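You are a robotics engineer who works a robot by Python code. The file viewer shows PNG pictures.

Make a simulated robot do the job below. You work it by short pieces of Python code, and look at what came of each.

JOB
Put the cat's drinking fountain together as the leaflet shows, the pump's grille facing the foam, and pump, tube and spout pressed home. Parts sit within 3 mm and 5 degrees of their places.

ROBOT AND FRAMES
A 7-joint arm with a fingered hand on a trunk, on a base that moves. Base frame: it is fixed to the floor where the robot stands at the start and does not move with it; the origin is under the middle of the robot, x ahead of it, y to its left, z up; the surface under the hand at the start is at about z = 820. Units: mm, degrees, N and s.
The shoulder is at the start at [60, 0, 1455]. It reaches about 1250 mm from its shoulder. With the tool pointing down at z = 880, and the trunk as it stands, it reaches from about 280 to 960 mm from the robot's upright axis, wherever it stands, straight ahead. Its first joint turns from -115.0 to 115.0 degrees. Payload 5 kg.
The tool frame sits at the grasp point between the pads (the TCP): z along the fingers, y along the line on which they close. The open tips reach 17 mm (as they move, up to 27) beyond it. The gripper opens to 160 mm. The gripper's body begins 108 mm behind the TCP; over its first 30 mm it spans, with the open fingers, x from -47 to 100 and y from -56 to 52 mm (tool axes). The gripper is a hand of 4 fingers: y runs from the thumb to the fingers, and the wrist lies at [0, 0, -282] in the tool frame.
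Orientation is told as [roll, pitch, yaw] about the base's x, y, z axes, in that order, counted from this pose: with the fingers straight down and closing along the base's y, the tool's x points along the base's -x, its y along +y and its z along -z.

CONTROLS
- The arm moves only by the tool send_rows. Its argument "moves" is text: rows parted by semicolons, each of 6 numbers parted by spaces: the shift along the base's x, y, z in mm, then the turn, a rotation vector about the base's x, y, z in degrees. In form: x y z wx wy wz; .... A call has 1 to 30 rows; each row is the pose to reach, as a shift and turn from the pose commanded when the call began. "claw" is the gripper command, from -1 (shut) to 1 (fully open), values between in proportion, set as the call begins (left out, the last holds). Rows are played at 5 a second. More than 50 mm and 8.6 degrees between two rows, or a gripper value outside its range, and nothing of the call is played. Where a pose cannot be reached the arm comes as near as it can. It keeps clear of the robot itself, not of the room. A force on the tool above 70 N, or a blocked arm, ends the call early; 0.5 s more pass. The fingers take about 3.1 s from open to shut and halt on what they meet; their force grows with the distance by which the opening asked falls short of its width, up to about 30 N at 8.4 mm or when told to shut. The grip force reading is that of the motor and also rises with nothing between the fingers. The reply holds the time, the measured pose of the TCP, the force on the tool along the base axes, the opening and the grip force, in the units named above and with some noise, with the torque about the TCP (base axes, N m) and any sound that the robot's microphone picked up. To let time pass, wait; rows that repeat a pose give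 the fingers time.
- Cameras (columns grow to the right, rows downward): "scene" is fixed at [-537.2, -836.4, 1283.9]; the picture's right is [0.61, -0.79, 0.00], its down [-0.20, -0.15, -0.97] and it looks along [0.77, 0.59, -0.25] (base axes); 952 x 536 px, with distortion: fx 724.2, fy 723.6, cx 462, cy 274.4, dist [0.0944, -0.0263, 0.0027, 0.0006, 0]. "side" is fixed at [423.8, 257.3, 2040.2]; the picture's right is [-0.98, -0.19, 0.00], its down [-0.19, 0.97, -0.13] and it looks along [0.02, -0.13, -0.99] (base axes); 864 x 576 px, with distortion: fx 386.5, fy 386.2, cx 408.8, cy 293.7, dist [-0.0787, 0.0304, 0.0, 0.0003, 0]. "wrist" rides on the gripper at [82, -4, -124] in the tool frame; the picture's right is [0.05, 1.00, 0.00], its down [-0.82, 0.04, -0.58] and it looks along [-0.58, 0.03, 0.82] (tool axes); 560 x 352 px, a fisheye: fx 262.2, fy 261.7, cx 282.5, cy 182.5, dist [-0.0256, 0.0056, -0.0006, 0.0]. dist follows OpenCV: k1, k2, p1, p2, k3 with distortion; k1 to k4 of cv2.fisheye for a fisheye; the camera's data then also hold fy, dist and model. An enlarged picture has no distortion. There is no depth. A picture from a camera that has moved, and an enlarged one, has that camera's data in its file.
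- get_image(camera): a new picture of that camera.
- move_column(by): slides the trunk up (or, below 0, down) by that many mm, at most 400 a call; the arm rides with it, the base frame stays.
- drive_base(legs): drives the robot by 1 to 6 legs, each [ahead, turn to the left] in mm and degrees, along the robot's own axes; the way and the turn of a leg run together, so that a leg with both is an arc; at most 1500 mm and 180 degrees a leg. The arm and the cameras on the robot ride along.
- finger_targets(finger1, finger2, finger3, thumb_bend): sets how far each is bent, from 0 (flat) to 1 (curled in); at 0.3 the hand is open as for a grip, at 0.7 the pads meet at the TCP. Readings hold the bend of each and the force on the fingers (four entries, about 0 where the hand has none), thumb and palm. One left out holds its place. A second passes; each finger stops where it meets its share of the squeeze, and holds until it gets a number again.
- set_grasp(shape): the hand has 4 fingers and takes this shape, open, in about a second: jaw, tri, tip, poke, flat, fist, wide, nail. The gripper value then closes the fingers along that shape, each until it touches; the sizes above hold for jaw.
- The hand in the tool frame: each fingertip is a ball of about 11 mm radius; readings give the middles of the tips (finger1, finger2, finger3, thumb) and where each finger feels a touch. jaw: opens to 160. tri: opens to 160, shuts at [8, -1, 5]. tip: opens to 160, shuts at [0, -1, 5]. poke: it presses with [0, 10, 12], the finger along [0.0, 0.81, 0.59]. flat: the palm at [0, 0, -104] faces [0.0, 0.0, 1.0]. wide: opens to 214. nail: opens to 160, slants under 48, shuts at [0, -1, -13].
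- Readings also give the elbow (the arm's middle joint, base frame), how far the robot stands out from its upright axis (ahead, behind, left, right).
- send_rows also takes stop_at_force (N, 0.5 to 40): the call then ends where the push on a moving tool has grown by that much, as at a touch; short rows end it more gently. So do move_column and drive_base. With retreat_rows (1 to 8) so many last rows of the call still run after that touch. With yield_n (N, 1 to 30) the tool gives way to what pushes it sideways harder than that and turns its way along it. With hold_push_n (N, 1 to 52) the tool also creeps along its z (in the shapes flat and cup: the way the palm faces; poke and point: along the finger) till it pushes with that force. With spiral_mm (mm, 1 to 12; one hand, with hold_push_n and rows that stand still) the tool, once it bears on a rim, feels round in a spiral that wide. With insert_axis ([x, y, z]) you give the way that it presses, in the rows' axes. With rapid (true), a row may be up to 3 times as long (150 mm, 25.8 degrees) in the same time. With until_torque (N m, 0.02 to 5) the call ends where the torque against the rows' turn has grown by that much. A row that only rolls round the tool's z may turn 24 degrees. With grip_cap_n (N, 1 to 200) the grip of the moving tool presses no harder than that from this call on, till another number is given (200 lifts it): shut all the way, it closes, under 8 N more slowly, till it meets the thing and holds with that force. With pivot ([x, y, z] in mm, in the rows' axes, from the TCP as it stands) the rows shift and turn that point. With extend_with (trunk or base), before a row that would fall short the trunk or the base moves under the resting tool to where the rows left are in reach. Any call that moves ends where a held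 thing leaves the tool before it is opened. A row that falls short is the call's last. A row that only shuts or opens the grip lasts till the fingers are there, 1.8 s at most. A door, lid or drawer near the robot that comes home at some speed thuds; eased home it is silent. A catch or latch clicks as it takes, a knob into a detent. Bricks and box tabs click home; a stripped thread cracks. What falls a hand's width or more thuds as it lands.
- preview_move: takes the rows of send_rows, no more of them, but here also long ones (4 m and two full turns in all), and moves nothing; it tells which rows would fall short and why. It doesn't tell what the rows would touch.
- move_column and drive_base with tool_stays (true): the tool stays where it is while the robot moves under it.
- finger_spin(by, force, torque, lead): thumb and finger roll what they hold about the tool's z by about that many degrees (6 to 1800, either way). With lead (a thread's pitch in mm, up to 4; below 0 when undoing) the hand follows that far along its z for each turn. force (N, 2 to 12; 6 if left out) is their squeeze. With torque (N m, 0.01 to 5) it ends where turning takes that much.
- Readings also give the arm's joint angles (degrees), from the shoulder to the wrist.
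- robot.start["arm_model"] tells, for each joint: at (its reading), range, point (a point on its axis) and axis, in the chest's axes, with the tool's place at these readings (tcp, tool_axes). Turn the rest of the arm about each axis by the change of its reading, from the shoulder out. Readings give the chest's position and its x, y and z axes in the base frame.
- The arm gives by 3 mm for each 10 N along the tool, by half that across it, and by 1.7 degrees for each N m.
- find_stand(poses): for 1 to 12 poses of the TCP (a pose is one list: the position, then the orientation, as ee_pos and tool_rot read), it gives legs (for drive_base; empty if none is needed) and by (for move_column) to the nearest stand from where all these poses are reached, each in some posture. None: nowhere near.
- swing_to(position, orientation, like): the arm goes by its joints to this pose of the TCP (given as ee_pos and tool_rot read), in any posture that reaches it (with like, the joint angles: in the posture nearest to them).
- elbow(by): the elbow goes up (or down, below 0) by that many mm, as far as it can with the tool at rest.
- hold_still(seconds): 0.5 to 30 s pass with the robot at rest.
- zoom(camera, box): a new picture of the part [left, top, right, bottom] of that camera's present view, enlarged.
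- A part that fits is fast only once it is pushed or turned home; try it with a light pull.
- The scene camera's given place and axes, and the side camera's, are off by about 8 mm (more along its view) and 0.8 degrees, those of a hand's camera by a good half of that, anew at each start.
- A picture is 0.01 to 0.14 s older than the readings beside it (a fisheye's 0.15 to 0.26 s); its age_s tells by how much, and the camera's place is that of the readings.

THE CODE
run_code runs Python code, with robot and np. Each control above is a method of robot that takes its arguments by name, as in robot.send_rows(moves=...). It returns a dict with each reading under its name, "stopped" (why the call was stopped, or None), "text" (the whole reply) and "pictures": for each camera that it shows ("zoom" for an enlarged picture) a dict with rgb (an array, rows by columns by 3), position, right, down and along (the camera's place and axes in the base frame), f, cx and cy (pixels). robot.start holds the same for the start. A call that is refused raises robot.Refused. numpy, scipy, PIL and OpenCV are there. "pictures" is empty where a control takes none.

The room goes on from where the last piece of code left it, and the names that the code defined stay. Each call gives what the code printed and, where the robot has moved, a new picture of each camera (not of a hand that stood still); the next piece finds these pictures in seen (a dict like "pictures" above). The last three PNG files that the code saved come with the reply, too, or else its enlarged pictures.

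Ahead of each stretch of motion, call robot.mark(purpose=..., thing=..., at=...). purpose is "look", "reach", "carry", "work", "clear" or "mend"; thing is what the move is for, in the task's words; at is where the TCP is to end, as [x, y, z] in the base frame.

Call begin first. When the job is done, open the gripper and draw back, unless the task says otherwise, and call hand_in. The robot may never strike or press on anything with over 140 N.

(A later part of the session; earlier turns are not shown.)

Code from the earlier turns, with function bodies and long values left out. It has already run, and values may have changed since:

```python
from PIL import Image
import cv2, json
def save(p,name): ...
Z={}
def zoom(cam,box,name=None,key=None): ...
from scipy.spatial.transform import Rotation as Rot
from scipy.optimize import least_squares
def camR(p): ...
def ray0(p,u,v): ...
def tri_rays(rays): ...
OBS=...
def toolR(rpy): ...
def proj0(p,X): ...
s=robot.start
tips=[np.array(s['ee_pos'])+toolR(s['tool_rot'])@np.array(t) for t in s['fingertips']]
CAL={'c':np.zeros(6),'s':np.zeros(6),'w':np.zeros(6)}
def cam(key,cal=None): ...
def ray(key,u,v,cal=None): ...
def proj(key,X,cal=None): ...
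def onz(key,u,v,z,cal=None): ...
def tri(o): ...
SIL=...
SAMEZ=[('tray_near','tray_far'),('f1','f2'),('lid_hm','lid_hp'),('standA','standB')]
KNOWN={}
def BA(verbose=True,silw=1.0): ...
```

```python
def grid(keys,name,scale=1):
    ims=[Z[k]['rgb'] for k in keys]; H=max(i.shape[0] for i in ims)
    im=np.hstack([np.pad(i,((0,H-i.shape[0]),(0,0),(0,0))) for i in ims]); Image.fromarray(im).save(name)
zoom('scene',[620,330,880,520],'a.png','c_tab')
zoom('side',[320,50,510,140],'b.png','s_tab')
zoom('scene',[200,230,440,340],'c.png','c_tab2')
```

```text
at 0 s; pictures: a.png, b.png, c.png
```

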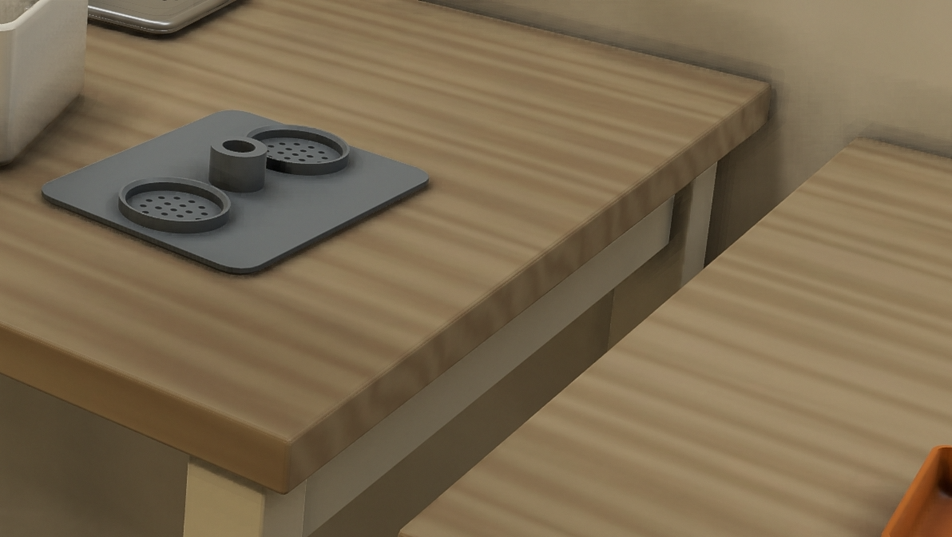

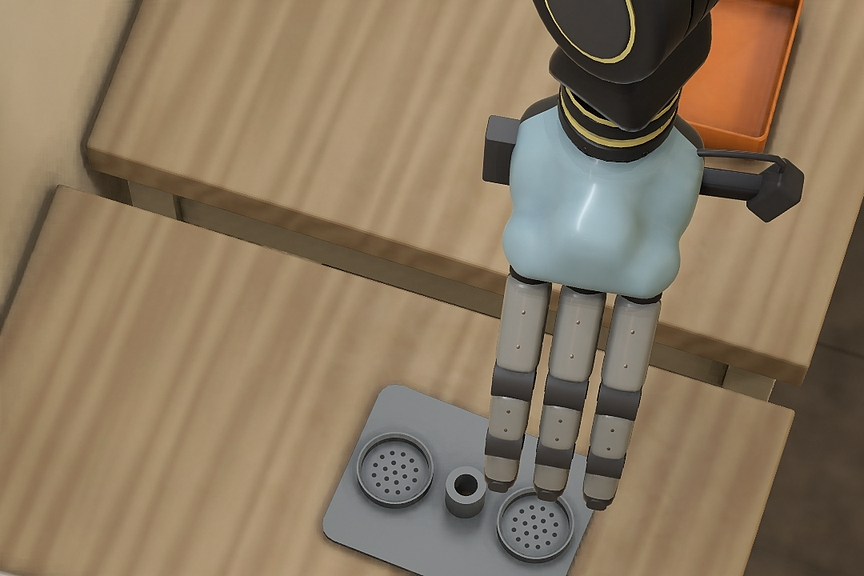

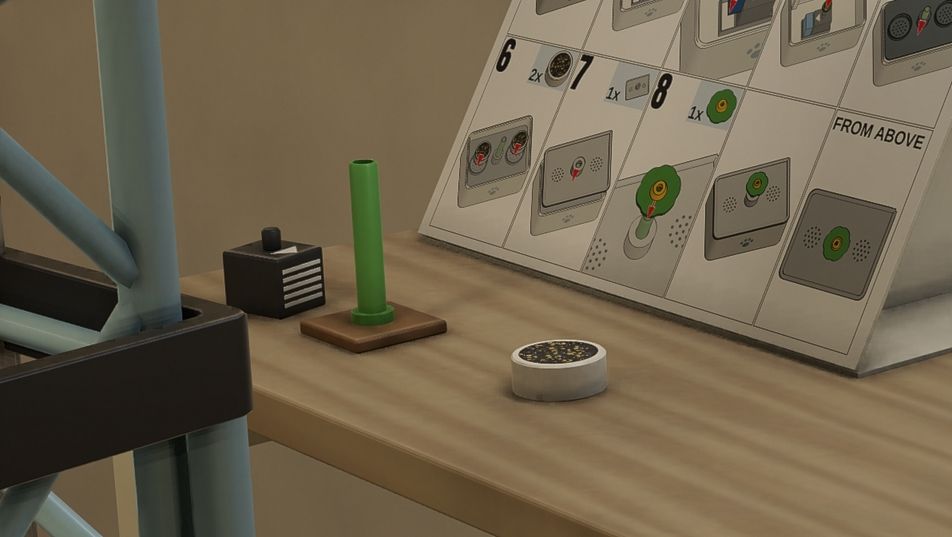

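```python
OBS['tabN']=[('c_tab',288,444),('s_tab',794,409)]
OBS['tabF']=[('c_tab',769,83),('s_tab',57,185)]
OBS['pumpfoot']=[('c_pump',222,353),('s_pump',422,365)]
SAMEZ+= [('tabN','tabF'),('tabN','pumpfoot')]
PT=BA()
def raw(campic,u,v):
    p=campic
    K=np.array([[p['f'],0,p['cx']],[0,p['fy'],p['cy']],[0,0,1]])
    if p['model']=='fisheye': q=cv2.fisheye.undistortPoints(np.array([[[u,v]]],float),K,np.array(p['dist']))
    else: q=cv2.undistortPoints(np.array([[[u,v]]],float),K,np.array(p['dist']))
    return q[0,0]*p['f']+[p['cx'],p['cy']]
Z['c_0']=robot.start['pictures']['scene'];Z['s_0']=robot.start['pictures']['side'];Z['w0']=robot.start['pictures']['wrist']
for n,c,s_ in [('leaf TR',(466,182),(290,277)),('leaf TL',(350,169),(230,440)),('leaf BR',(418,310),(360,307)),('leaf BL',(305,276),(314,436))]:
    print(n,tri([('c_0',*raw(Z['c_0'],*c)),('s_0',*raw(Z['s_0'],*s_))]))
```

```text
{'c': array([  3.98, -10.56,   0.54,  -0.28,  -0.37,   0.06]), 's': array([-0.08,  4.92, -1.71,  0.27,  0.22, -0.21]), 'w': array([-3.5 ,  4.21,  1.79, -0.02,  0.1 ,  0.22])} r 10.924826767261916 cost 12.662621605441178
tray_boss [ 504.28 -427.43  842.28] [0.  0.1 0.1]
tray_near [ 447.83 -415.96  821.28] [0.1 0.4 0.3]
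tray_far [ 560.84 -438.86  821.28] [0.1 0.5 0.3]
lid_boss [ 786.04 -197.16  843.22] [0.1 0.4 0.4]
lid_hm [ 782.2  -254.74  822.91] [0.1 0.2 0.2]
lid_hp [ 789.47 -139.14  822.95] [0.3 0.3]
spout [801.23 -24.48 841.9 ] [0.2 0.2]
tube_top [496.19 448.79 915.15] [0.1 0.1]
nipple [495.62 536.56 862.16] [0. 0.]
apex [498.3  517.79 850.44] [0.1 0.1]
f1 [488.67 285.91 834.41] [0. 0.]
f2 [922.02 250.3  834.38] [0.1 0.1]
foam [761.2   96.88 848.63] [0.1 0.1]
standA [521.41 414.44 822.08] [0.2 0.2]
standB [462.01 421.38 822.19] [0.1 0.1]
frameB [ 480.63 -237.09  827.72] [0.5 0.5]
tabN [ 267.72 -553.23  814.87] [0.5 0.5]
tabF [ 869.01 -628.54  814.94] [0.1 0.1]
pumpfoot [480.   512.31 814.86] [0.4 0.4]
c_hand [10.3, 10.0, 10.4]
c_hand [10.5, 11.7]
c_hand [10.2, 12.1]
c_hand [13.5, 10.4, 11.8]
w0_fing [10.6, 11.2, 10.7, 10.6]
w0_fing [11.0, 11.4, 10.7]
w0_fing [10.7, 10.2, 9.5]
w0_thumb [11.7, 11.8, 12.4, 12.5]
s_tray [10.2, 10.6]
s_tray [9.9, 11.0]
s_tray [10.6, 9.7]
leaf TR (array([ 747.55,  149.71, 1085.21]), [2.160775269539199, 2.1607752695393394])
leaf TL (array([ 802.25,  573.05, 1081.5 ]), [0.9396145816408689, 0.9396145816404426])
leaf BR (array([596.27, 168.92, 819.88]), [4.644023488573446, 4.644023488573463])
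leaf BL (array([649.71, 592.49, 819.01]), [2.2503655027830307, 2.25036550278305])
at 0 s; pictures: none, as the robot has not moved
```

```python
def Rz(a): return Rot.from_euler('z',a,degrees=True).as_matrix()
def fitrect(obs,x0,fixz=None):
    # obs: (key,u,v,side) side in '+x','-x','+y','-y'; x0: cx,cy,z,yaw,hx,hy
    def f(x):
        z=x[2] if fixz is None else fixz; R=Rz(x[3]); r=[]
        for key,u,v,sd in obs:
            o,d=ray(key,u,v); ax=0 if sd[1]=='x' else 1; sg=1 if sd[0]=='+' else -1
            P=np.array([x[0],x[1],z])+R[:,ax]*sg*x[4+ax]; e=R[:,1-ax]; n=np.cross(d,e); n/=np.linalg.norm(n); r.append((P-o)@n)
        if fixz is not None: r.append(x[2]-fixz)
        return r
    s=least_squares(f,x0); return s.x,np.array(s.fun)
rim=[('s_basin',274,130,'+x'),('s_basin',258.5,425,'+x'),('s_basin',564,140,'-x'),('s_basin',552,440,'-x'),('s_basin',310,95,'-y'),('s_basin',535,103,'-y'),('s_basin',290,473,'+y'),('s_basin',515,480,'+y'),
('c_basin',185,198,'-x'),('c_basin',630,274,'-x'),('c_basin',675,267,'-y'),('c_basin',788,176,'-y'),('c_basin',360,94,'+x'),('c_basin',765,153,'+x'),('c_basin',168,177,'+y'),('c_basin',300,99,'+y')]
print(fitrect(rim,[520,-200,900,9,70,100]))
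for n,pts,z in [('frame out',[(372,285),(454,288),(449,417),(365,414)],828),('frame in',[(376,290),(450,293),(445,376),(373,373)],828),('slot',[(373,377),(445,380),(444,412),(371,409)],828),('posts',[(296,172),(536,183),(529,423),(284,412)],875)]:
    P=np.array([onz('s_basin',u,v,z) for u,v in pts]); print(n,P.mean(0),[round(float(np.linalg.norm(P[i]-P[(i+1)%4])),1) for i in range(4)],[round(float(np.degrees(np.arctan2(*(P[(i+1)%4]-P[i])[1::-1]))),1) for i in range(4)])
print('post',tri([('s_basin',284,417),('c_basin',386,184)]))
for n,key,pts,z in [('pump','s_pump',[(303,378),(414,381),(406,517),(295,512)],850.4),('foam','s_foam',[(605,125),(674,171),(653,202),(583,156)],848.6),('tray','s_tray',[(268,77),(660,222),(556,515),(147,355)],818.5),('lid','s_lid2',[(352,42),(672,120),(548,545),(219,466)],823)]:
    P=np.array([onz(key,u,v,z) for u,v in pts]); print(n,P.mean(0),[round(float(np.linalg.norm(P[i]-P[(i+1)%4])),1) for i in range(4)],[round(float(np.degrees(np.arctan2(*(P[(i+1)%4]-P[i])[1::-1]))),1) for i in range(4)])
def dia(key,a,b,z): return round(float(np.linalg.norm(onz(key,*a,z)-onz(key,*b,z))),1)
print('tube',dia('s_pump',(363,218),(408,218),915),'bore',dia('s_pump',(369,218),(403,218),915),'flange',dia('s_pump',(378,176),(446,176),827),'nipple',dia('s_pump',(333,454),(368,454),860))
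print('tray boss',dia('s_tray',(376,265),(448,265),842),dia('s_tray',(391,265),(433,265),842),'dish',dia('s_tray',(469,333),(607,333),828),dia('s_tray',(474,333),(602,333),828))
print('lid boss',dia('s_lid2',(395,272),(479,272),843),dia('s_lid2',(416,272),(458,272),843),'filter',dia('s_f1',(353,275),(511,275),833),'spout',dia('s_lid',(338,359),(407,359),836))
zoom('side',[395,180,430,222],'a.png','s_frame')
zoom('side',[292,220,328,250],'b.png','s_spout')
zoom('scene',[515,280,570,315],'c.png','c_spout')
```

```text
(array([ 499.44, -204.03,  902.18,    8.61,   75.83,  102.18]), array([ 0.33,  0.11,  0.71, -0.32,  0.21, -0.41,  1.36,  0.2 , -0.41, -0.69,  0.74, -0.48, -0.22, -1.18, -1.74, -0.87]))
frame out [ 498.13 -196.97  828.  ] [45.4, 74.1, 46.1, 74.2] [-171.1, 98.7, 8.9, -81.9]
frame in [ 499.54 -207.14  828.  ] [40.9, 47.8, 39.6, 47.8] [-171.3, 97.5, 8.6, -80.9]
slot [ 494.33 -172.2   828.  ] [39.6, 18.3, 40.1, 18.3] [-171.4, 99.1, 8.6, -82.4]
posts [ 500.24 -208.72  875.  ] [128.6, 133.3, 129.3, 133.5] [-171.7, 98.9, 8.4, -81.4]
post (array([ 553.43, -131.35,  870.79]), [0.8830037367181716, 0.8830037367182213])
pump [495.38 536.34 850.4 ] [38.3, 45.1, 38.1, 44.4] [-170.6, 98.2, 8.4, -81.6]
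foam [761.28  96.77 848.6 ] [37.4, 16.5, 37.8, 16.8] [157.4, 68.6, -22.1, -112.5]
tray [ 505.39 -428.53  818.5 ] [180.7, 140.3, 187.4, 137.4] [169.4, 81.8, -11.4, -100.9]
lid [ 785.33 -197.24  823.  ] [148.8, 203.3, 149.7, 204.5] [176.7, 86.5, -2.8, -93.7]
tube 14.8 bore 11.2 flange 24.1 nipple 11.9
tray boss 30.2 17.6 dish 58.4 54.1
lid boss 36.6 18.3 filter 51.3 spout 56.9
at 0 s; pictures: a.png, b.png, c.png
```

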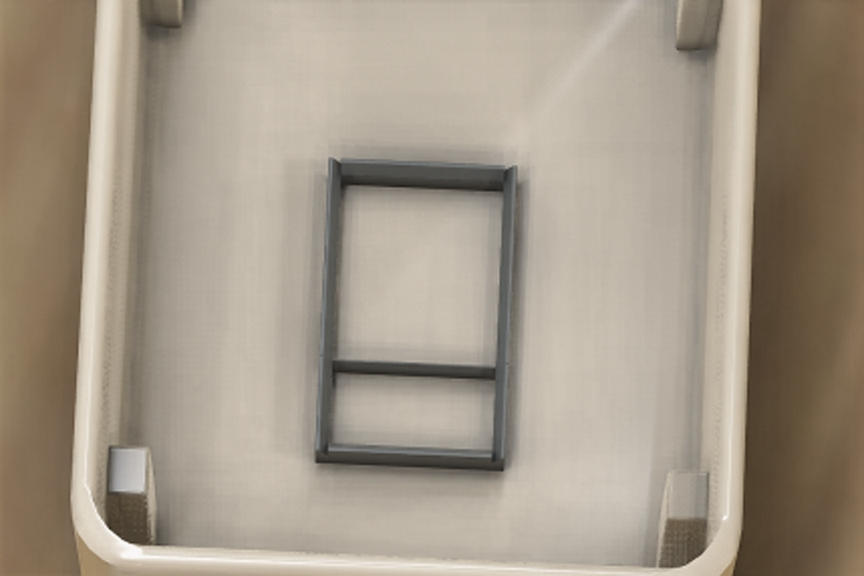

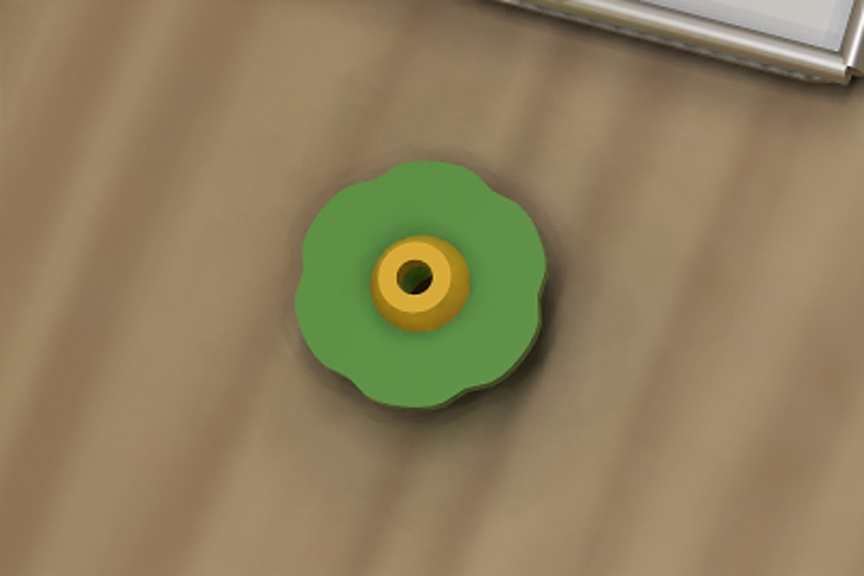

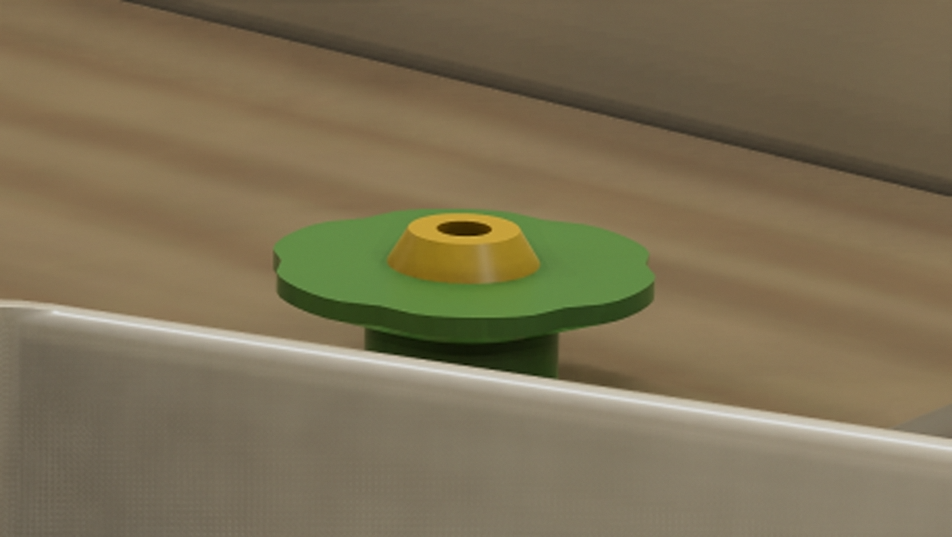

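```python
from scipy.interpolate import PchipInterpolator, CubicSpline
ST={'r':robot.start}; LOG=[]
def note(r):
    if 'ee_pos' in r: ST['r']=r; LOG.append(r)
    return r
def pos(): return np.array(ST['r']['ee_pos'],float)
def rotm(): return Rot.from_euler('xyz',ST['r']['tool_rot'],degrees=True)
def show(r,extra=()):
    for k in ('stopped','time_s','ee_pos','tool_rot','wrist_force','ft_torque','opening','gripper_force','bend','finger forces','fingertips','joint angles')+tuple(extra): print(k,':',r.get(k))
    known=('time_s','ee_pos','tool_rot','wrist_force','ft_torque','opening','gripper_force','shape','bend','finger forces','fingertips','joint angles','elbow','trunk travel','robot x','stands out','chest ')
    for l in r['text'].split('\n'):
        if l and not l.startswith(known): print('>>',l)
def ORI(yaw,lean=0,side=0):
    # yaw about z, then lean about the tool's closing axis (y) and side about x
    return Rot.from_euler('ZYX',[yaw,lean,side],degrees=True)
def cur_ang(yaw_hint=None):
    a=rotm().as_euler('ZYX',degrees=True)
    if yaw_hint is not None: a[0]+=360*np.round((yaw_hint-a[0])/360)
    return a
def path(wps,step=42,astep=7.4,blend=0.0,ramp=3,nmin=2):
    # wps: list of (x,y,z,yaw,lean,side); smooth curve from the present pose, eased at both ends
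    W=[np.r_[pos(),cur_ang()]]+[np.array(list(w)+[0]*(6-len(w)),float) for w in wps]; W=np.array(W)
    c=np.maximum(np.linalg.norm(np.diff(W[:,:3],axis=0),axis=1)/step,np.linalg.norm(np.diff(W[:,3:],axis=0),axis=1)/astep)+1e-3
    t=np.r_[0,np.cumsum(c)]
    sp=PchipInterpolator(t,W,axis=0)
    tt=np.linspace(0,t[-1],2000); Q=sp(tt)
    ds=np.maximum(np.linalg.norm(np.diff(Q[:,:3],axis=0),axis=1)/step,np.linalg.norm(np.diff(Q[:,3:],axis=0),axis=1)/astep)+1e-9
    S=np.r_[0,np.cumsum(ds)]; L=S[-1]
    n=max(nmin,int(np.ceil(L)))
    while True:
        v=np.array([min(1,(i+1)/(ramp+0.0),(n-i)/(ramp+0.5)) for i in range(n)])
        if v.sum()>=L: break
        n+=1
    s=np.cumsum(v)/v.sum()*L
    return sp(np.interp(s,S,tt))
def rows(Q):
    p0=pos(); R0=rotm(); out=[]; prev=np.zeros(3)
    for q in Q:
        rv=(ORI(*q[3:6])*R0.inv()).as_rotvec(degrees=True); a=np.linalg.norm(rv)
        if a>90:
            alt=rv*(a-360)/a
            if np.linalg.norm(alt-prev)<np.linalg.norm(rv-prev): rv=alt
        prev=rv; out.append(' '.join('%.2f'%v for v in np.r_[q[:3]-p0,rv]))
    return '; '.join(out)
def claw(op): return float(np.clip(op/80-1,-1,1))
def go(wps,op=None,quiet=False,step=42,astep=7.4,ramp=3,nmin=2,**kw):
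    Q=path(wps,step=step,astep=astep,ramp=ramp,nmin=nmin); assert len(Q)<=30,len(Q)
    if op is not None: kw['claw']=claw(op)
    r=note(robot.send_rows(moves=rows(Q),**kw))
    if not quiet: print('rows',len(Q)); show(r)
    return r
def prev(wps):
    Q=np.array([list(w)+[0]*(6-len(w)) for w in wps],float); r=robot.preview_move(moves=rows(Q)); print(r['text'])
Q=path([(480,100,1050,52),(495.5,536.5,975,98.3)],step=44); print(len(Q)); print(Q[[0,1,2,5,10,15,20,-3,-2,-1]])
print(robot.preview_move(moves=rows(Q))['text'])
prev([(495.5,536.5,975,98.3),(495.5,536.5,855,98.3),(495.5,536.5,975,98.3),(500,150,1000,10),(499.5,-206,980,-81.4),(499.5,-206,858,-81.4)])
prev([(700,0,1100,-7),(922,250,1100,-7),(922,250,843,-7)])
P=lambda u,v,x: (lambda o,d: o+d*(x-o[0])/d[0])(*ray('c_hand',u,v))
for n,u,v,x in [('PIP',208,195,398),('DIP',163,315,398),('tip',166,387,408.4),('tPIP',684,232,427),('tDIP',736,368,428),('ttip',765,445,439),('mcp',335,35,408)]: print(n,P(u,v,x)-pos())
```

```text
24
[[ 440.71 -389.2  1071.48    1.48    0.1     0.  ]
 [ 443.7  -360.2  1071.29    4.43    0.09    0.  ]
 [ 448.07 -316.69 1070.66    8.88    0.07    0.  ]
 [ 460.21 -186.11 1066.65   22.28    0.04    0.  ]
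 [ 476.29   31.62 1054.63   44.86    0.      0.  ]
 [ 486.87  248.88 1033.1    67.66    0.      0.  ]
 [ 494.13  463.43  991.71   90.47    0.      0.  ]
 [ 494.9   499.98  983.44   94.38    0.      0.  ]
 [ 495.32  524.33  977.83   96.99    0.      0.  ]
 [ 495.5   536.5   975.     98.3     0.      0.  ]]
every row is in reach
fingertips at the last pose, as now bent (base frame): [[410.0, 495.0, 968.0], [405.0, 525.0, 968.0], [401.0, 554.0, 968.0], [585.0, 551.0, 971.0]]
every row is in reach
fingertips at the last pose, as now bent (base frame): [[583.0, -162.0, 851.0], [587.0, -192.0, 851.0], [592.0, -221.0, 851.0], [407.0, -219.0, 854.0]]
every row is in reach
fingertips at the last pose, as now bent (base frame): [[902.0, 344.0, 836.0], [932.0, 340.0, 836.0], [962.0, 337.0, 836.0], [910.0, 160.0, 839.0]]
PIP [-41.2   71.36  58.6 ]
DIP [-41.2   85.67  19.05]
tip [-30.8   89.45  -6.48]
tPIP [-12.2  -69.73  57.34]
tDIP [-11.2  -87.95  18.87]
ttip [ -0.2  -94.48  -5.36]
mcp [-31.2   35.72 109.51]
at 0 s; pictures: scene, wrist, side
```

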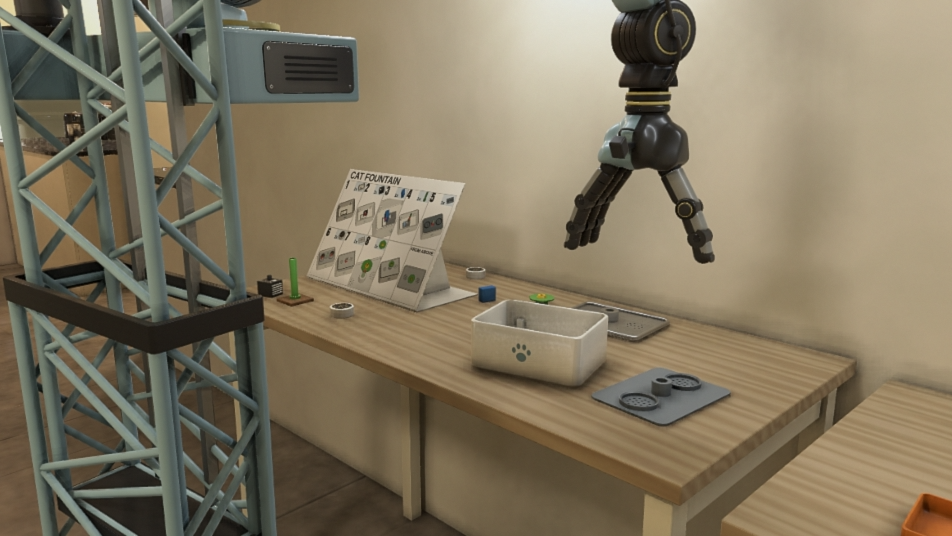

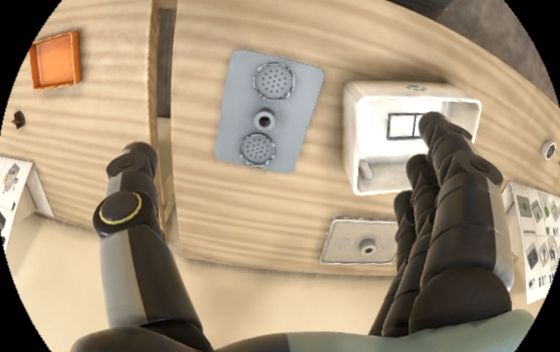

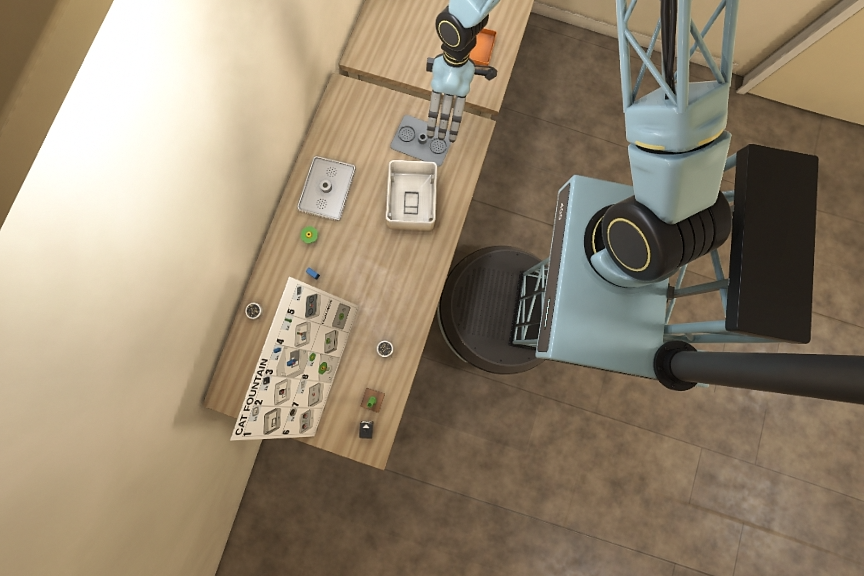

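```python
robot.mark(purpose='reach',thing='pump',at=[495.5,536.5,855])
r=go([(490,100,1050,52),(495.5,536.5,965,98.3)],op=66,step=44)
def wz(key,X,half,name=None,camera='wrist'):
    # enlarged picture round the 3D point X
    p=robot.get_image(camera=camera)['pictures'][camera]
    k=key[0]+'_tmp'; Z[k]=p; o,R=cam(k); c=((np.array(X,float)-o)@R).reshape(1,1,3)
    K=np.array([[p['f'],0,p['cx']],[0,p['fy'],p['cy']],[0,0,1]])
    if p['model']=='fisheye': uv=cv2.fisheye.projectPoints(c,np.zeros(3),np.zeros(3),K,np.array(p['dist']))[0][0,0]
    else: uv=cv2.projectPoints(c,np.zeros(3),np.zeros(3),K,np.array(p['dist']))[0][0,0]
    H,W=p['rgb'].shape[:2]; hx=half*(1 if camera=='wrist' else W/H)
    box=[max(0,int(uv[0]-hx)),max(0,int(uv[1]-half)),min(W,int(uv[0]+hx)),min(H,int(uv[1]+half))]
    q=zoom(camera,box,name,key); q['ee']=pos(); q['rot']=rotm(); q['tips']=np.array(ST['r']['fingertips']); return q
wz('w1_pump',(495.5,536,845),45,'a.png'); wz('w1_tube',(496,449,865),60,'b.png'); wz('c1_hand',pos()+[0,0,30],70,'c.png','scene')
for k in ['nipple','apex']: print(k,proj('w1_pump',PT[k]))
for k in ['tube_top','standA','standB']: print(k,proj('w1_tube',PT[k]))
```

```text
rows 24
stopped : None
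time_s : 5.3
ee_pos : [494.5, 536.4, 965.1]
tool_rot : [0.0, -0.2, 98.5]
wrist_force : [-0.5, 0.0, -0.4]
ft_torque : [0.01, 0.02, 0.03]
opening : 65.3
gripper_force : 0.0
bend : [0.54, 0.54, 0.54, 0.54]
finger forces : [0.1, 0.1, 0.0, 0.1, 0.0, 0.0]
fingertips : [[30.5, 42.9, 6.2], [0.3, 42.4, 6.2], [-29.7, 42.6, 5.7], [-1.0, -44.7, 4.4]]
joint angles : [-41.1, 63.2, 13.5, 93.6, -27.6, 26.3, -116.1]
>> joints allow a turn about the tool's z of: [360.0, -80.0]
nipple [283.91 343.37]
apex [290.38 204.15]
tube_top [301.38 166.86]
standA [169.92 -52.55]
standB [441.26  71.97]
at 5 s; pictures: scene, wrist, side, a.png, b.png, c.png
```

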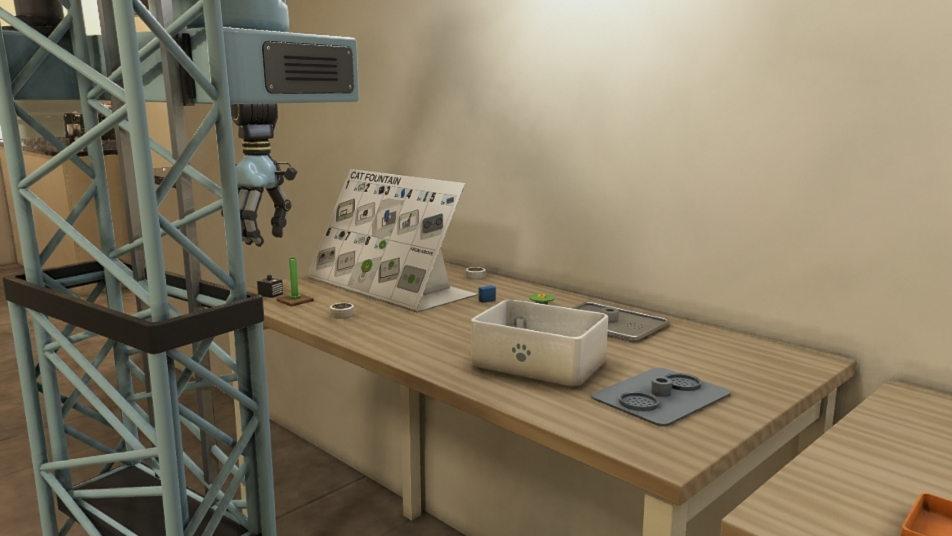

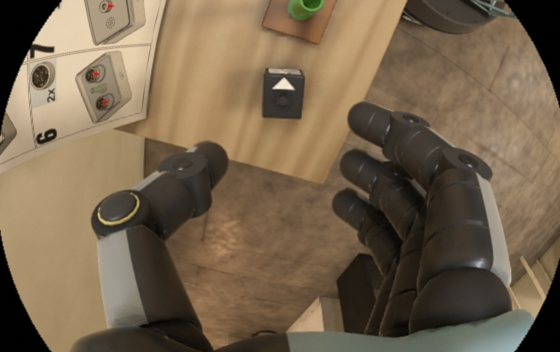

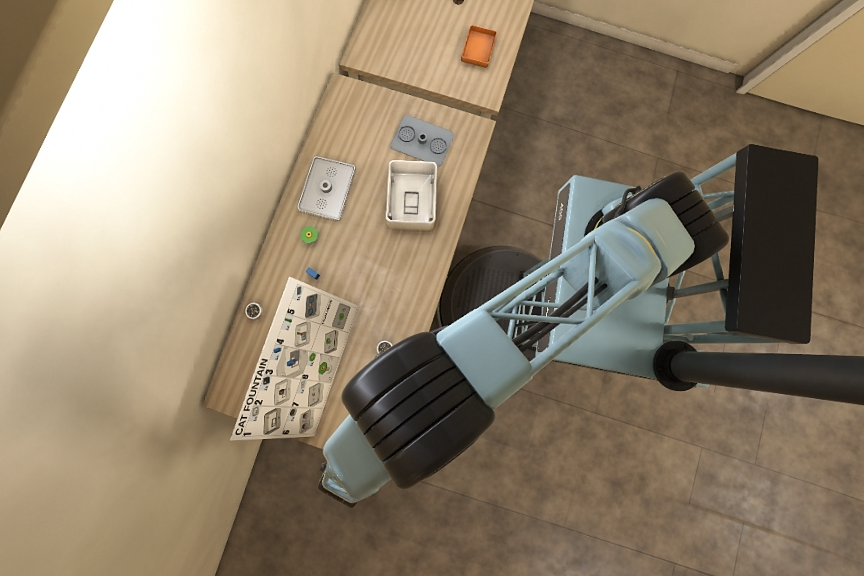

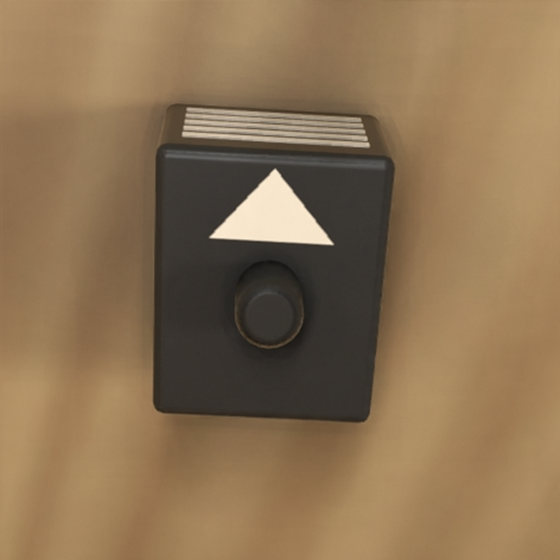

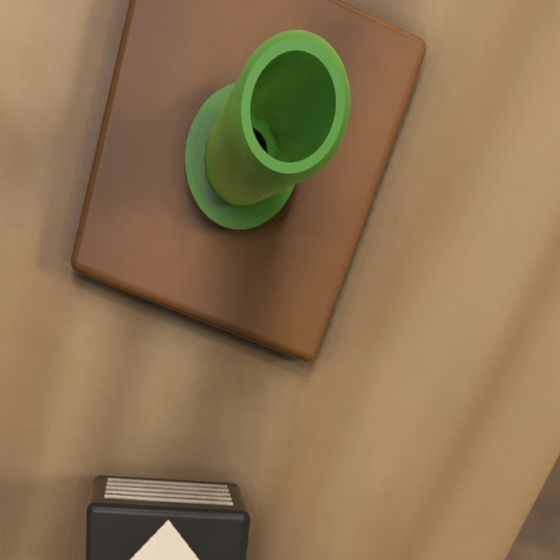

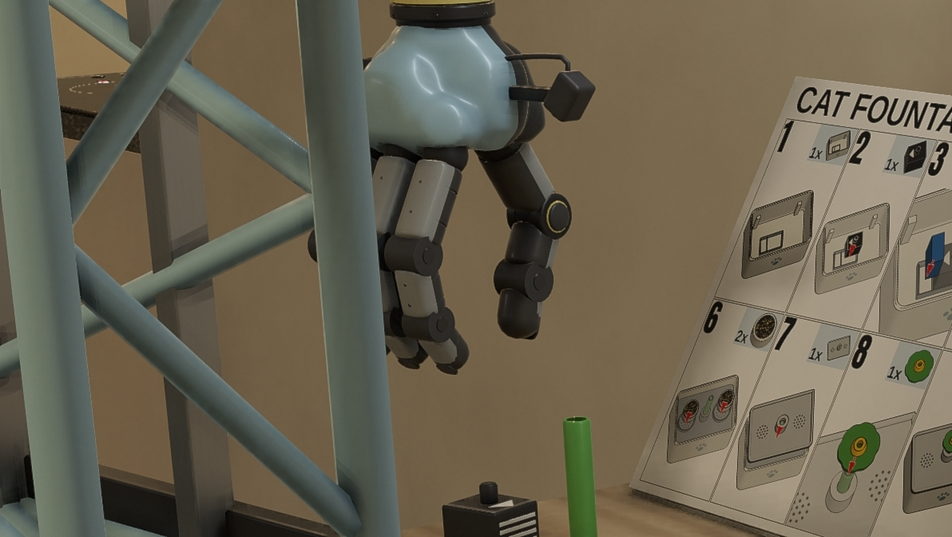

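```python
for i in range(5):
    r=robot.get_image(camera='wrist'); p=r['pictures']['wrist']; print(p['position'],np.round(p['along']*1000,1),np.round(p['right']*1000,1),r.get('ee_pos'),r.get('tool_rot'))
OBS['nipple'].append(('w1_pump',269,316)); OBS['apex'].append(('w1_pump',275.5,168)); OBS['tube_top'].append(('w1_tube',295,103)); OBS['standB'].append(('w1_tube',426,41))
OBS['standC']=[('w1_tube',313,359),('s_pump',467,287),('c_pump',253,357)]
OBS['standD']=[('w1_tube',72,267),('s_pump',306,232)]
PT=BA()
wz('c1_hand',pos()+[0,0,50],45,'a.png','scene')
zoom('wrist',[70,90,290,350],'b.png','w1_thumb');zoom('wrist',[300,80,540,340],'c.png','w1_fing')
```

```text
[ 512.2  456.2 1089.4] [-115.4  569.9 -813.6] [-979.9 -199.1   -0.5] None None
[ 512.2  456.2 1089.4] [-115.4  569.9 -813.6] [-979.9 -199.1   -0.5] None None
[ 512.2  456.2 1089.4] [-115.4  569.9 -813.6] [-979.9 -199.1   -0.5] None None
[ 512.2  456.2 1089.4] [-115.4  569.9 -813.6] [-979.9 -199.1   -0.5] None None
[ 512.2  456.2 1089.4] [-115.4  569.9 -813.6] [-979.9 -199.1   -0.5] None None
{'c': array([  0.44, -11.19,   6.62,  -0.28,  -0.13,   0.12]), 's': array([-0.63,  2.55,  3.93,  0.3 ,  0.18,  0.03]), 'w': array([-3.35,  4.37,  2.45,  0.02,  0.02,  0.47])} r 10.88953988562345 cost 17.769174015966808
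tray_boss [ 503.77 -427.31  843.53] [0.1 0.1 0.1]
tray_near [ 447.68 -415.63  822.63] [0.2 0.4 0.3]
tray_far [ 560.   -438.93  822.63] [0.2 0.5 0.3]
lid_boss [ 785.06 -199.45  844.58] [0.1 0.4 0.4]
lid_hm [ 780.99 -256.72  824.38] [0.1 0.2 0.2]
lid_hp [ 788.75 -141.71  824.44] [0.3 0.3]
spout [800.87 -27.71 843.26] [0.2 0.2]
tube_top [498.78 443.69 916.56] [0.7 0.4 0.7]
nipple [498.98 531.9  863.51] [0.4 0.2 0.5]
apex [501.57 512.86 851.85] [0.2 0.2 0.1]
f1 [491.12 282.4  835.83] [0. 0.]
f2 [922.22 245.18 835.81] [0.1 0.1]
foam [761.51  93.21 849.98] [0.1 0.1]
standA [524.28 410.15 823.34] [0.2 0.2]
standB [465.71 417.82 823.4 ] [0.9 0.3 0.8]
frameB [ 481.05 -237.76  829.22] [0.5 0.5]
tabN [ 268.02 -551.38  816.3 ] [0.5 0.5]
tabF [ 865.96 -629.11  816.38] [0. 0.]
pumpfoot [483.46 507.63 816.3 ] [0.3 0.3]
standC [472.96 477.07 822.81] [0.2 0.5 0.4]
standD [532.46 470.14 819.66] [0. 0.]
c_hand [10.0, 9.6, 10.5]
c_hand [10.3, 11.8]
c_hand [10.1, 12.2]
c_hand [13.0, 10.8, 11.8]
w0_fing [10.8, 11.0, 10.2, 9.9]
w0_fing [11.3, 11.3, 10.2]
w0_fing [11.2, 10.4, 9.3]
w0_thumb [12.0, 12.1, 12.7, 12.7]
s_tray [10.3, 10.4]
s_tray [9.8, 10.9]
s_tray [10.4, 9.8]
at 5 s; pictures: a.png, b.png, c.png
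```

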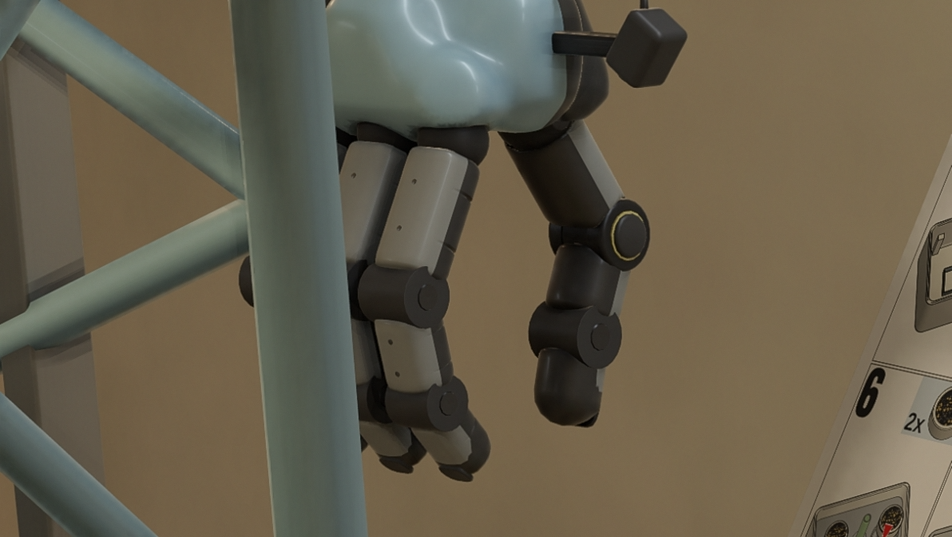

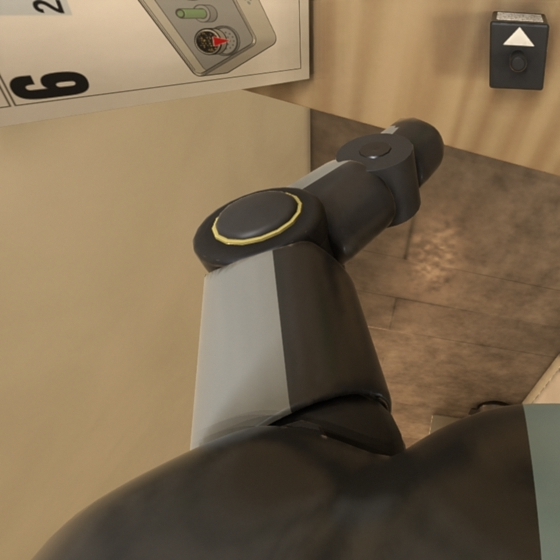

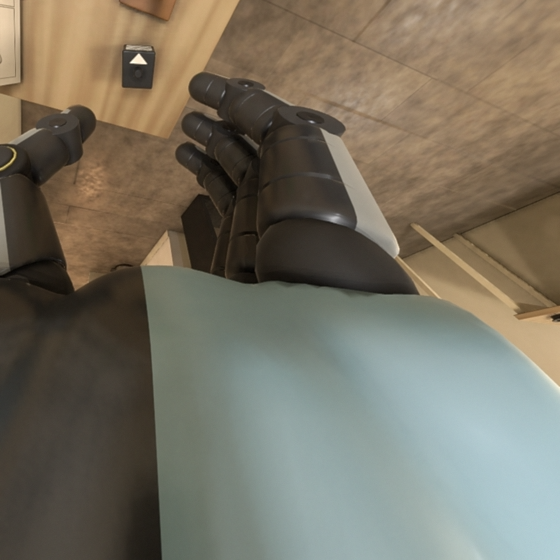

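```python
def TR(): return rotm().as_matrix()@np.diag([-1.,1,-1])
def totool(X): return (np.array(X)-pos())@TR()
for n,o in [('tPIP',[('c1_hand',630,234),('w1_thumb',259,212)]),('tDIP',[('c1_hand',599,337),('w1_thumb',374,149)]),('PIP',[('c1_hand',427,298),('w1_fing',311,117)]),('DIP',[('c1_hand',448,404),('w1_fing',247,84)])]:
    X,e=tri(o); print(n,totool(X),np.round(e,1))
p=Z['c1_hand']; d=np.linalg.norm(pos()-cam('c1_hand')[0]); print('mm/px',d/p['f'])
print('PIP r',(329-267)/2*d/p['f'],'DIP r',(431-377)/2*d/p['f'],'tPIP',(270-198)/2*d/p['f'],'tDIP',(369-306)/2*d/p['f'])
print([proj('c1_hand',pos()+TR()@np.array(t)) for t in ST['r']['fingertips']])
```

```text
tPIP [ 11.17 -74.25 -54.04] [0.3 0.3]
tDIP [  7.89 -56.98 -15.  ] [0.5 0.5]
PIP [ 39.24  65.88 -52.9 ] [0.5 0.5]
DIP [ 38.05  58.24 -11.75] [0.6 0.6]
mm/px 0.4017030441125242
PIP r 12.45279436748825 DIP r 10.845982191038154 tPIP 14.461309588050872 tDIP 12.653645889544512
[array([464.67, 441.06]), array([406.42, 432.72]), array([348.11, 423.63]), array([564.76, 388.41])]
at 5 s; pictures: none, as the robot has not moved
```

```python
P=np.array([onz('w1_pump',u,v,PT['apex'][2]-1) for u,v in [(156,146),(396,158),(370,423),(152,413)]]); print(P.mean(0),[round(float(np.linalg.norm(P[i]-P[(i+1)%4])),1) for i in range(4)],[round(float(np.degrees(np.arctan2(*(P[(i+1)%4]-P[i])[1::-1]))),1) for i in range(4)])
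Q=path([(499,532,930,188.3)]); print(len(Q))
print(robot.preview_move(moves=rows(Q))['text'])
Q=np.vstack([Q,[[499,532,890,188.3,0,0],[499,532,850,188.3,0,0]]])
print(robot.preview_move(moves=rows(Q))['text'])
```

```text
[498.79 532.47 850.85] [38.2, 44.2, 38.7, 44.1] [-171.6, 98.2, 8.3, -82.4]
15
would fall short: row 15 (row 15: joint 7 at its end (1 is at the shoulder); short by 1.0 mm and 3.0 degrees; another posture of the arm reaches the last pose; with extend_with the robot looks for a place from which the rows are in reach)
fingertips at the last pose, as now bent (base frame): [[535.0, 495.0, 924.0], [505.0, 491.0, 924.0], [475.0, 486.0, 924.0], [492.0, 578.0, 926.0]]
would fall short: row 15, 16, 17 (row 15: joint 7 at its end (1 is at the shoulder); short by 1.0 mm and 3.0 degrees; another posture of the arm reaches the last pose; with extend_with the robot looks for a place from which the rows are in reach)
fingertips at the last pose, as now bent (base frame): [[535.0, 495.0, 844.0], [505.0, 491.0, 844.0], [475.0, 486.0, 844.0], [492.0, 578.0, 846.0]]
at 5 s; pictures: scene, wrist, side
```

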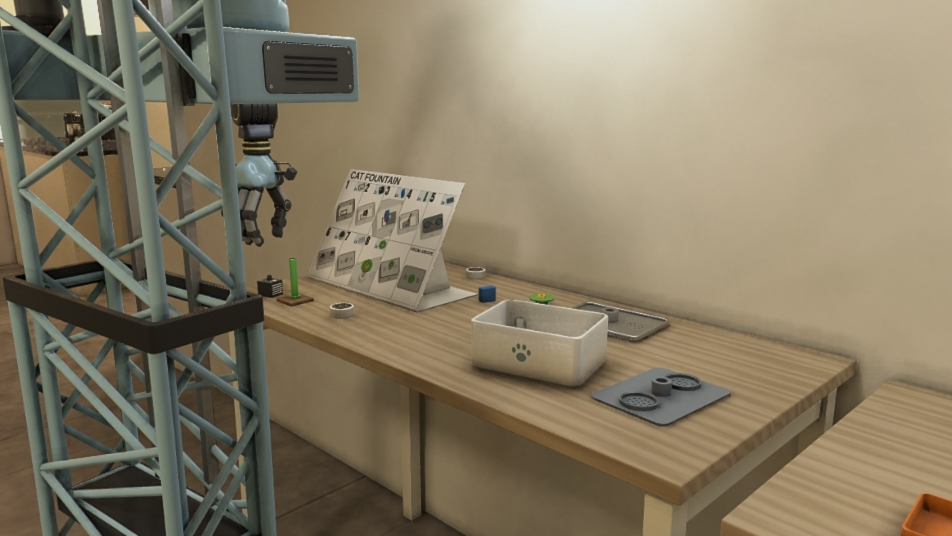

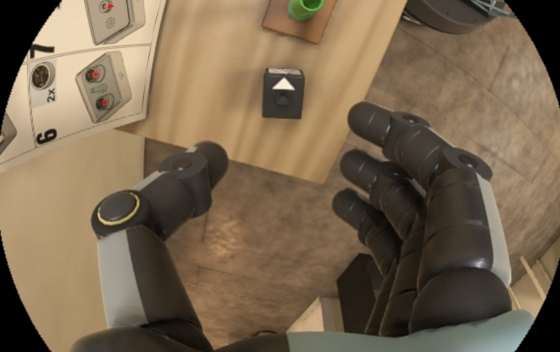

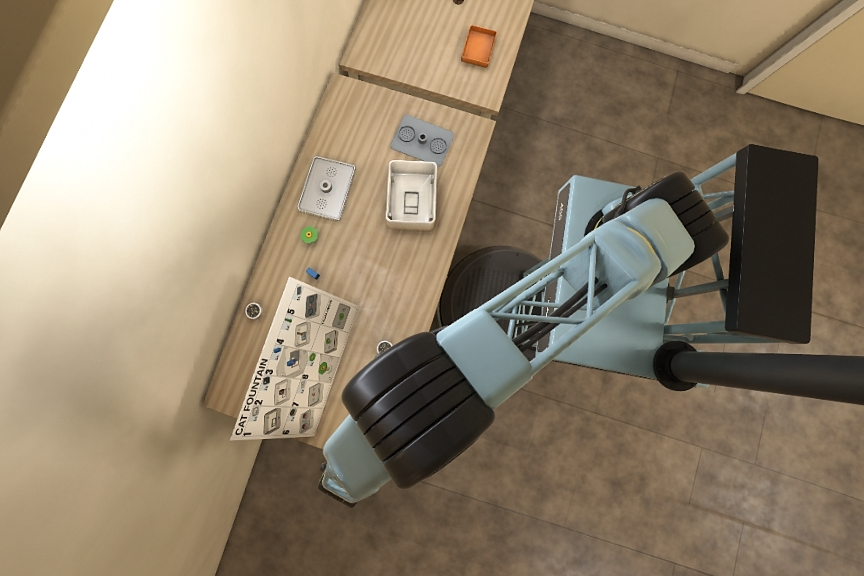

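```python
for lean,side in [(0,3),(0,4),(3,3),(-3,3),(5,3),(-5,3)]:
    Q=path([(499,532,930,188.3,lean,side)])
    Q=np.vstack([Q,[[499,532,890,188.3,lean,side],[499,532,850,188.3,lean,side]]])
    print(lean,side,robot.preview_move(moves=rows(Q))['text'][:200])
```

```text
0 3 would fall short: row 15, 16, 17 (row 15: joint 7 at its end (1 is at the shoulder); short by 2.0 mm and 4.0 degrees; another posture of the arm reaches the last pose; with extend_with the robot looks
0 4 would fall short: row 15, 16, 17 (row 15: joint 7 at its end (1 is at the shoulder); short by 3.0 mm and 3.0 degrees; another posture of the arm reaches the last pose; with extend_with the robot looks
3 3 every row is in reach
fingertips at the last pose, as now bent (base frame): [[535.0, 495.0, 848.0], [505.0, 490.0, 847.0], [475.0, 486.0, 845.0], [493.0, 577.0, 844.0]]
-3 3 would fall short: row 14, 15, 16, 17 (row 14: joint 7 at its end (1 is at the shoulder); short by 2.0 mm and 5.0 degrees; another posture of the arm reaches the last pose; with extend_with the robot l
5 3 every row is in reach
fingertips at the last pose, as now bent (base frame): [[535.0, 495.0, 849.0], [505.0, 490.0, 847.0], [476.0, 486.0, 844.0], [493.0, 577.0, 844.0]]
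-5 3 would fall short: row 13, 14, 15, 16, 17 (row 13: joint 7 at its end (1 is at the shoulder); short by 2.0 mm and 3.0 degrees; another posture of the arm reaches the last pose; with extend_with the rob
at 5 s; pictures: scene, wrist, side
```

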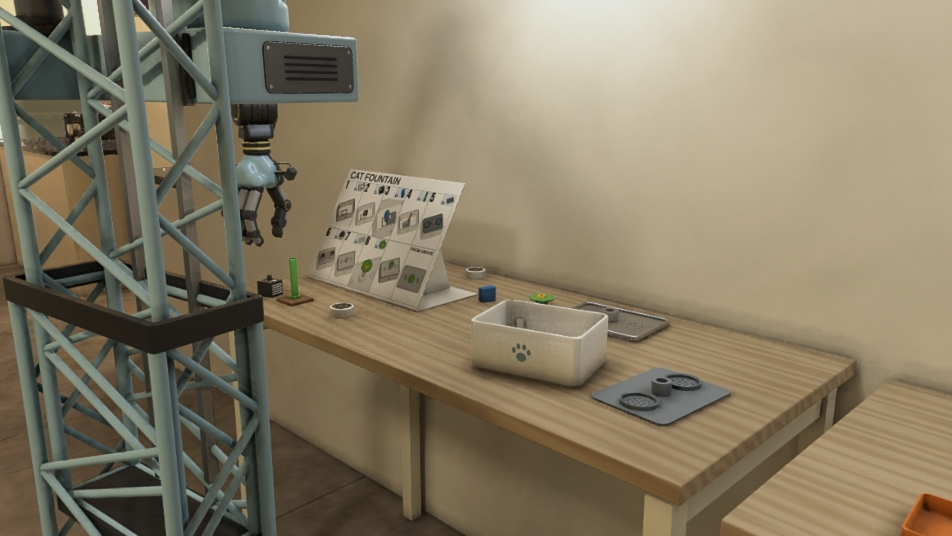

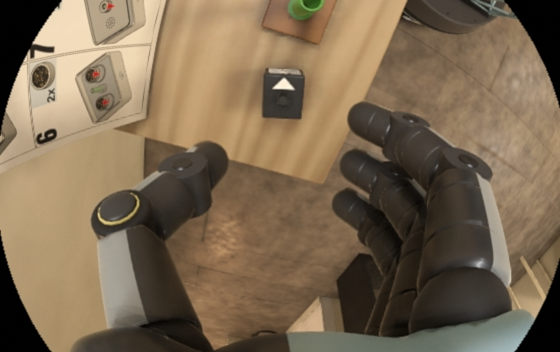

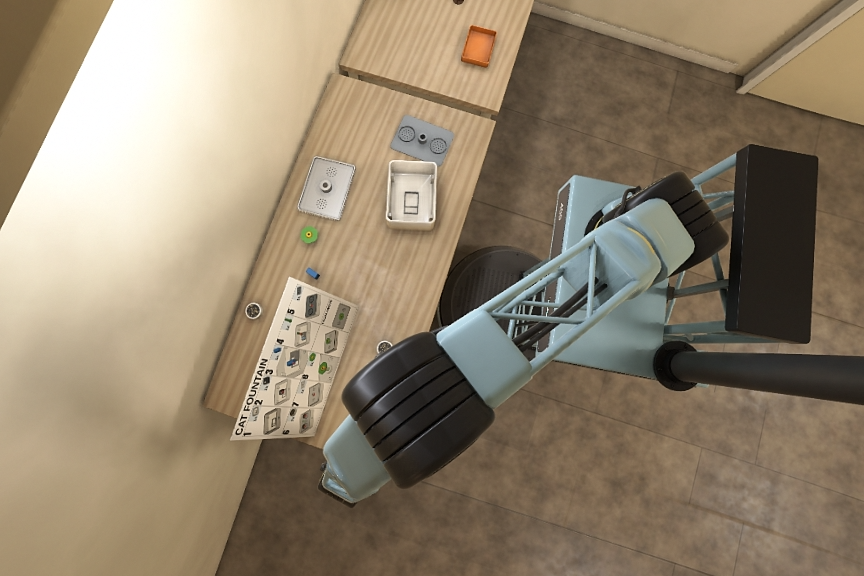

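```python
robot.mark(purpose='reach',thing='pump',at=[499.5,532.5,849])
Q=path([(498,534,935,170,3.5,2.4),(499,533.5,895,188.3,4,2.5)])
print(robot.preview_move(moves=rows(Q))['text'][:200])
r=go([(498,534,935,170,3.5,2.4),(499,533.5,895,188.3,4,2.5)],op=58)
print(cur_ang(188))
wz('w2_pump',(499,532,845),55,'a.png'); wz('w2_tube',(499,444,870),60,'b.png'); wz('c2_hand',pos()+[0,0,10],45,'c.png','scene')
for k in ['nipple','apex']: print(k,proj('w2_pump',PT[k]))
for k in ['tube_top','standA','standB','standC']: print(k,proj('w2_tube',PT[k]))
```

```text
every row is in reach
fingertips at the last pose, as now bent (base frame): [[535.0, 496.0, 893.0], [505.0, 492.0, 891.0], [476.0, 488.0, 889.0], [493.0, 579.0, 889.0]]
rows 15
stopped : None
time_s : 9.0
ee_pos : [499.1, 532.9, 896.5]
tool_rot : [2.6, 4.2, -171.7]
wrist_force : [0.1, 0.6, 0.0]
ft_torque : [0.01, 0.0, 0.01]
opening : 57.6
gripper_force : 0.1
bend : [0.55, 0.55, 0.55, 0.56]
finger forces : [0.0, 0.0, 0.1, 0.0, 0.0, 0.0]
fingertips : [[30.0, 39.0, 6.8], [-0.6, 40.9, 5.7], [-29.9, 40.5, 5.7], [0.1, -40.9, 4.5]]
joint angles : [-25.8, 77.8, 37.6, 90.3, -77.0, 42.1, -172.5]
>> joints allow a turn about the tool's z of: [360.0, 0.0]
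[188.3   4.2   2.6]
nipple [290.4  346.57]
apex [412.85 319.15]
tube_top [378.3  429.02]
standA [318.   125.81]
standB [189.3  330.42]
standC [-11.59 275.  ]
at 9 s; pictures: scene, wrist, side, a.png, b.png, c.png
```

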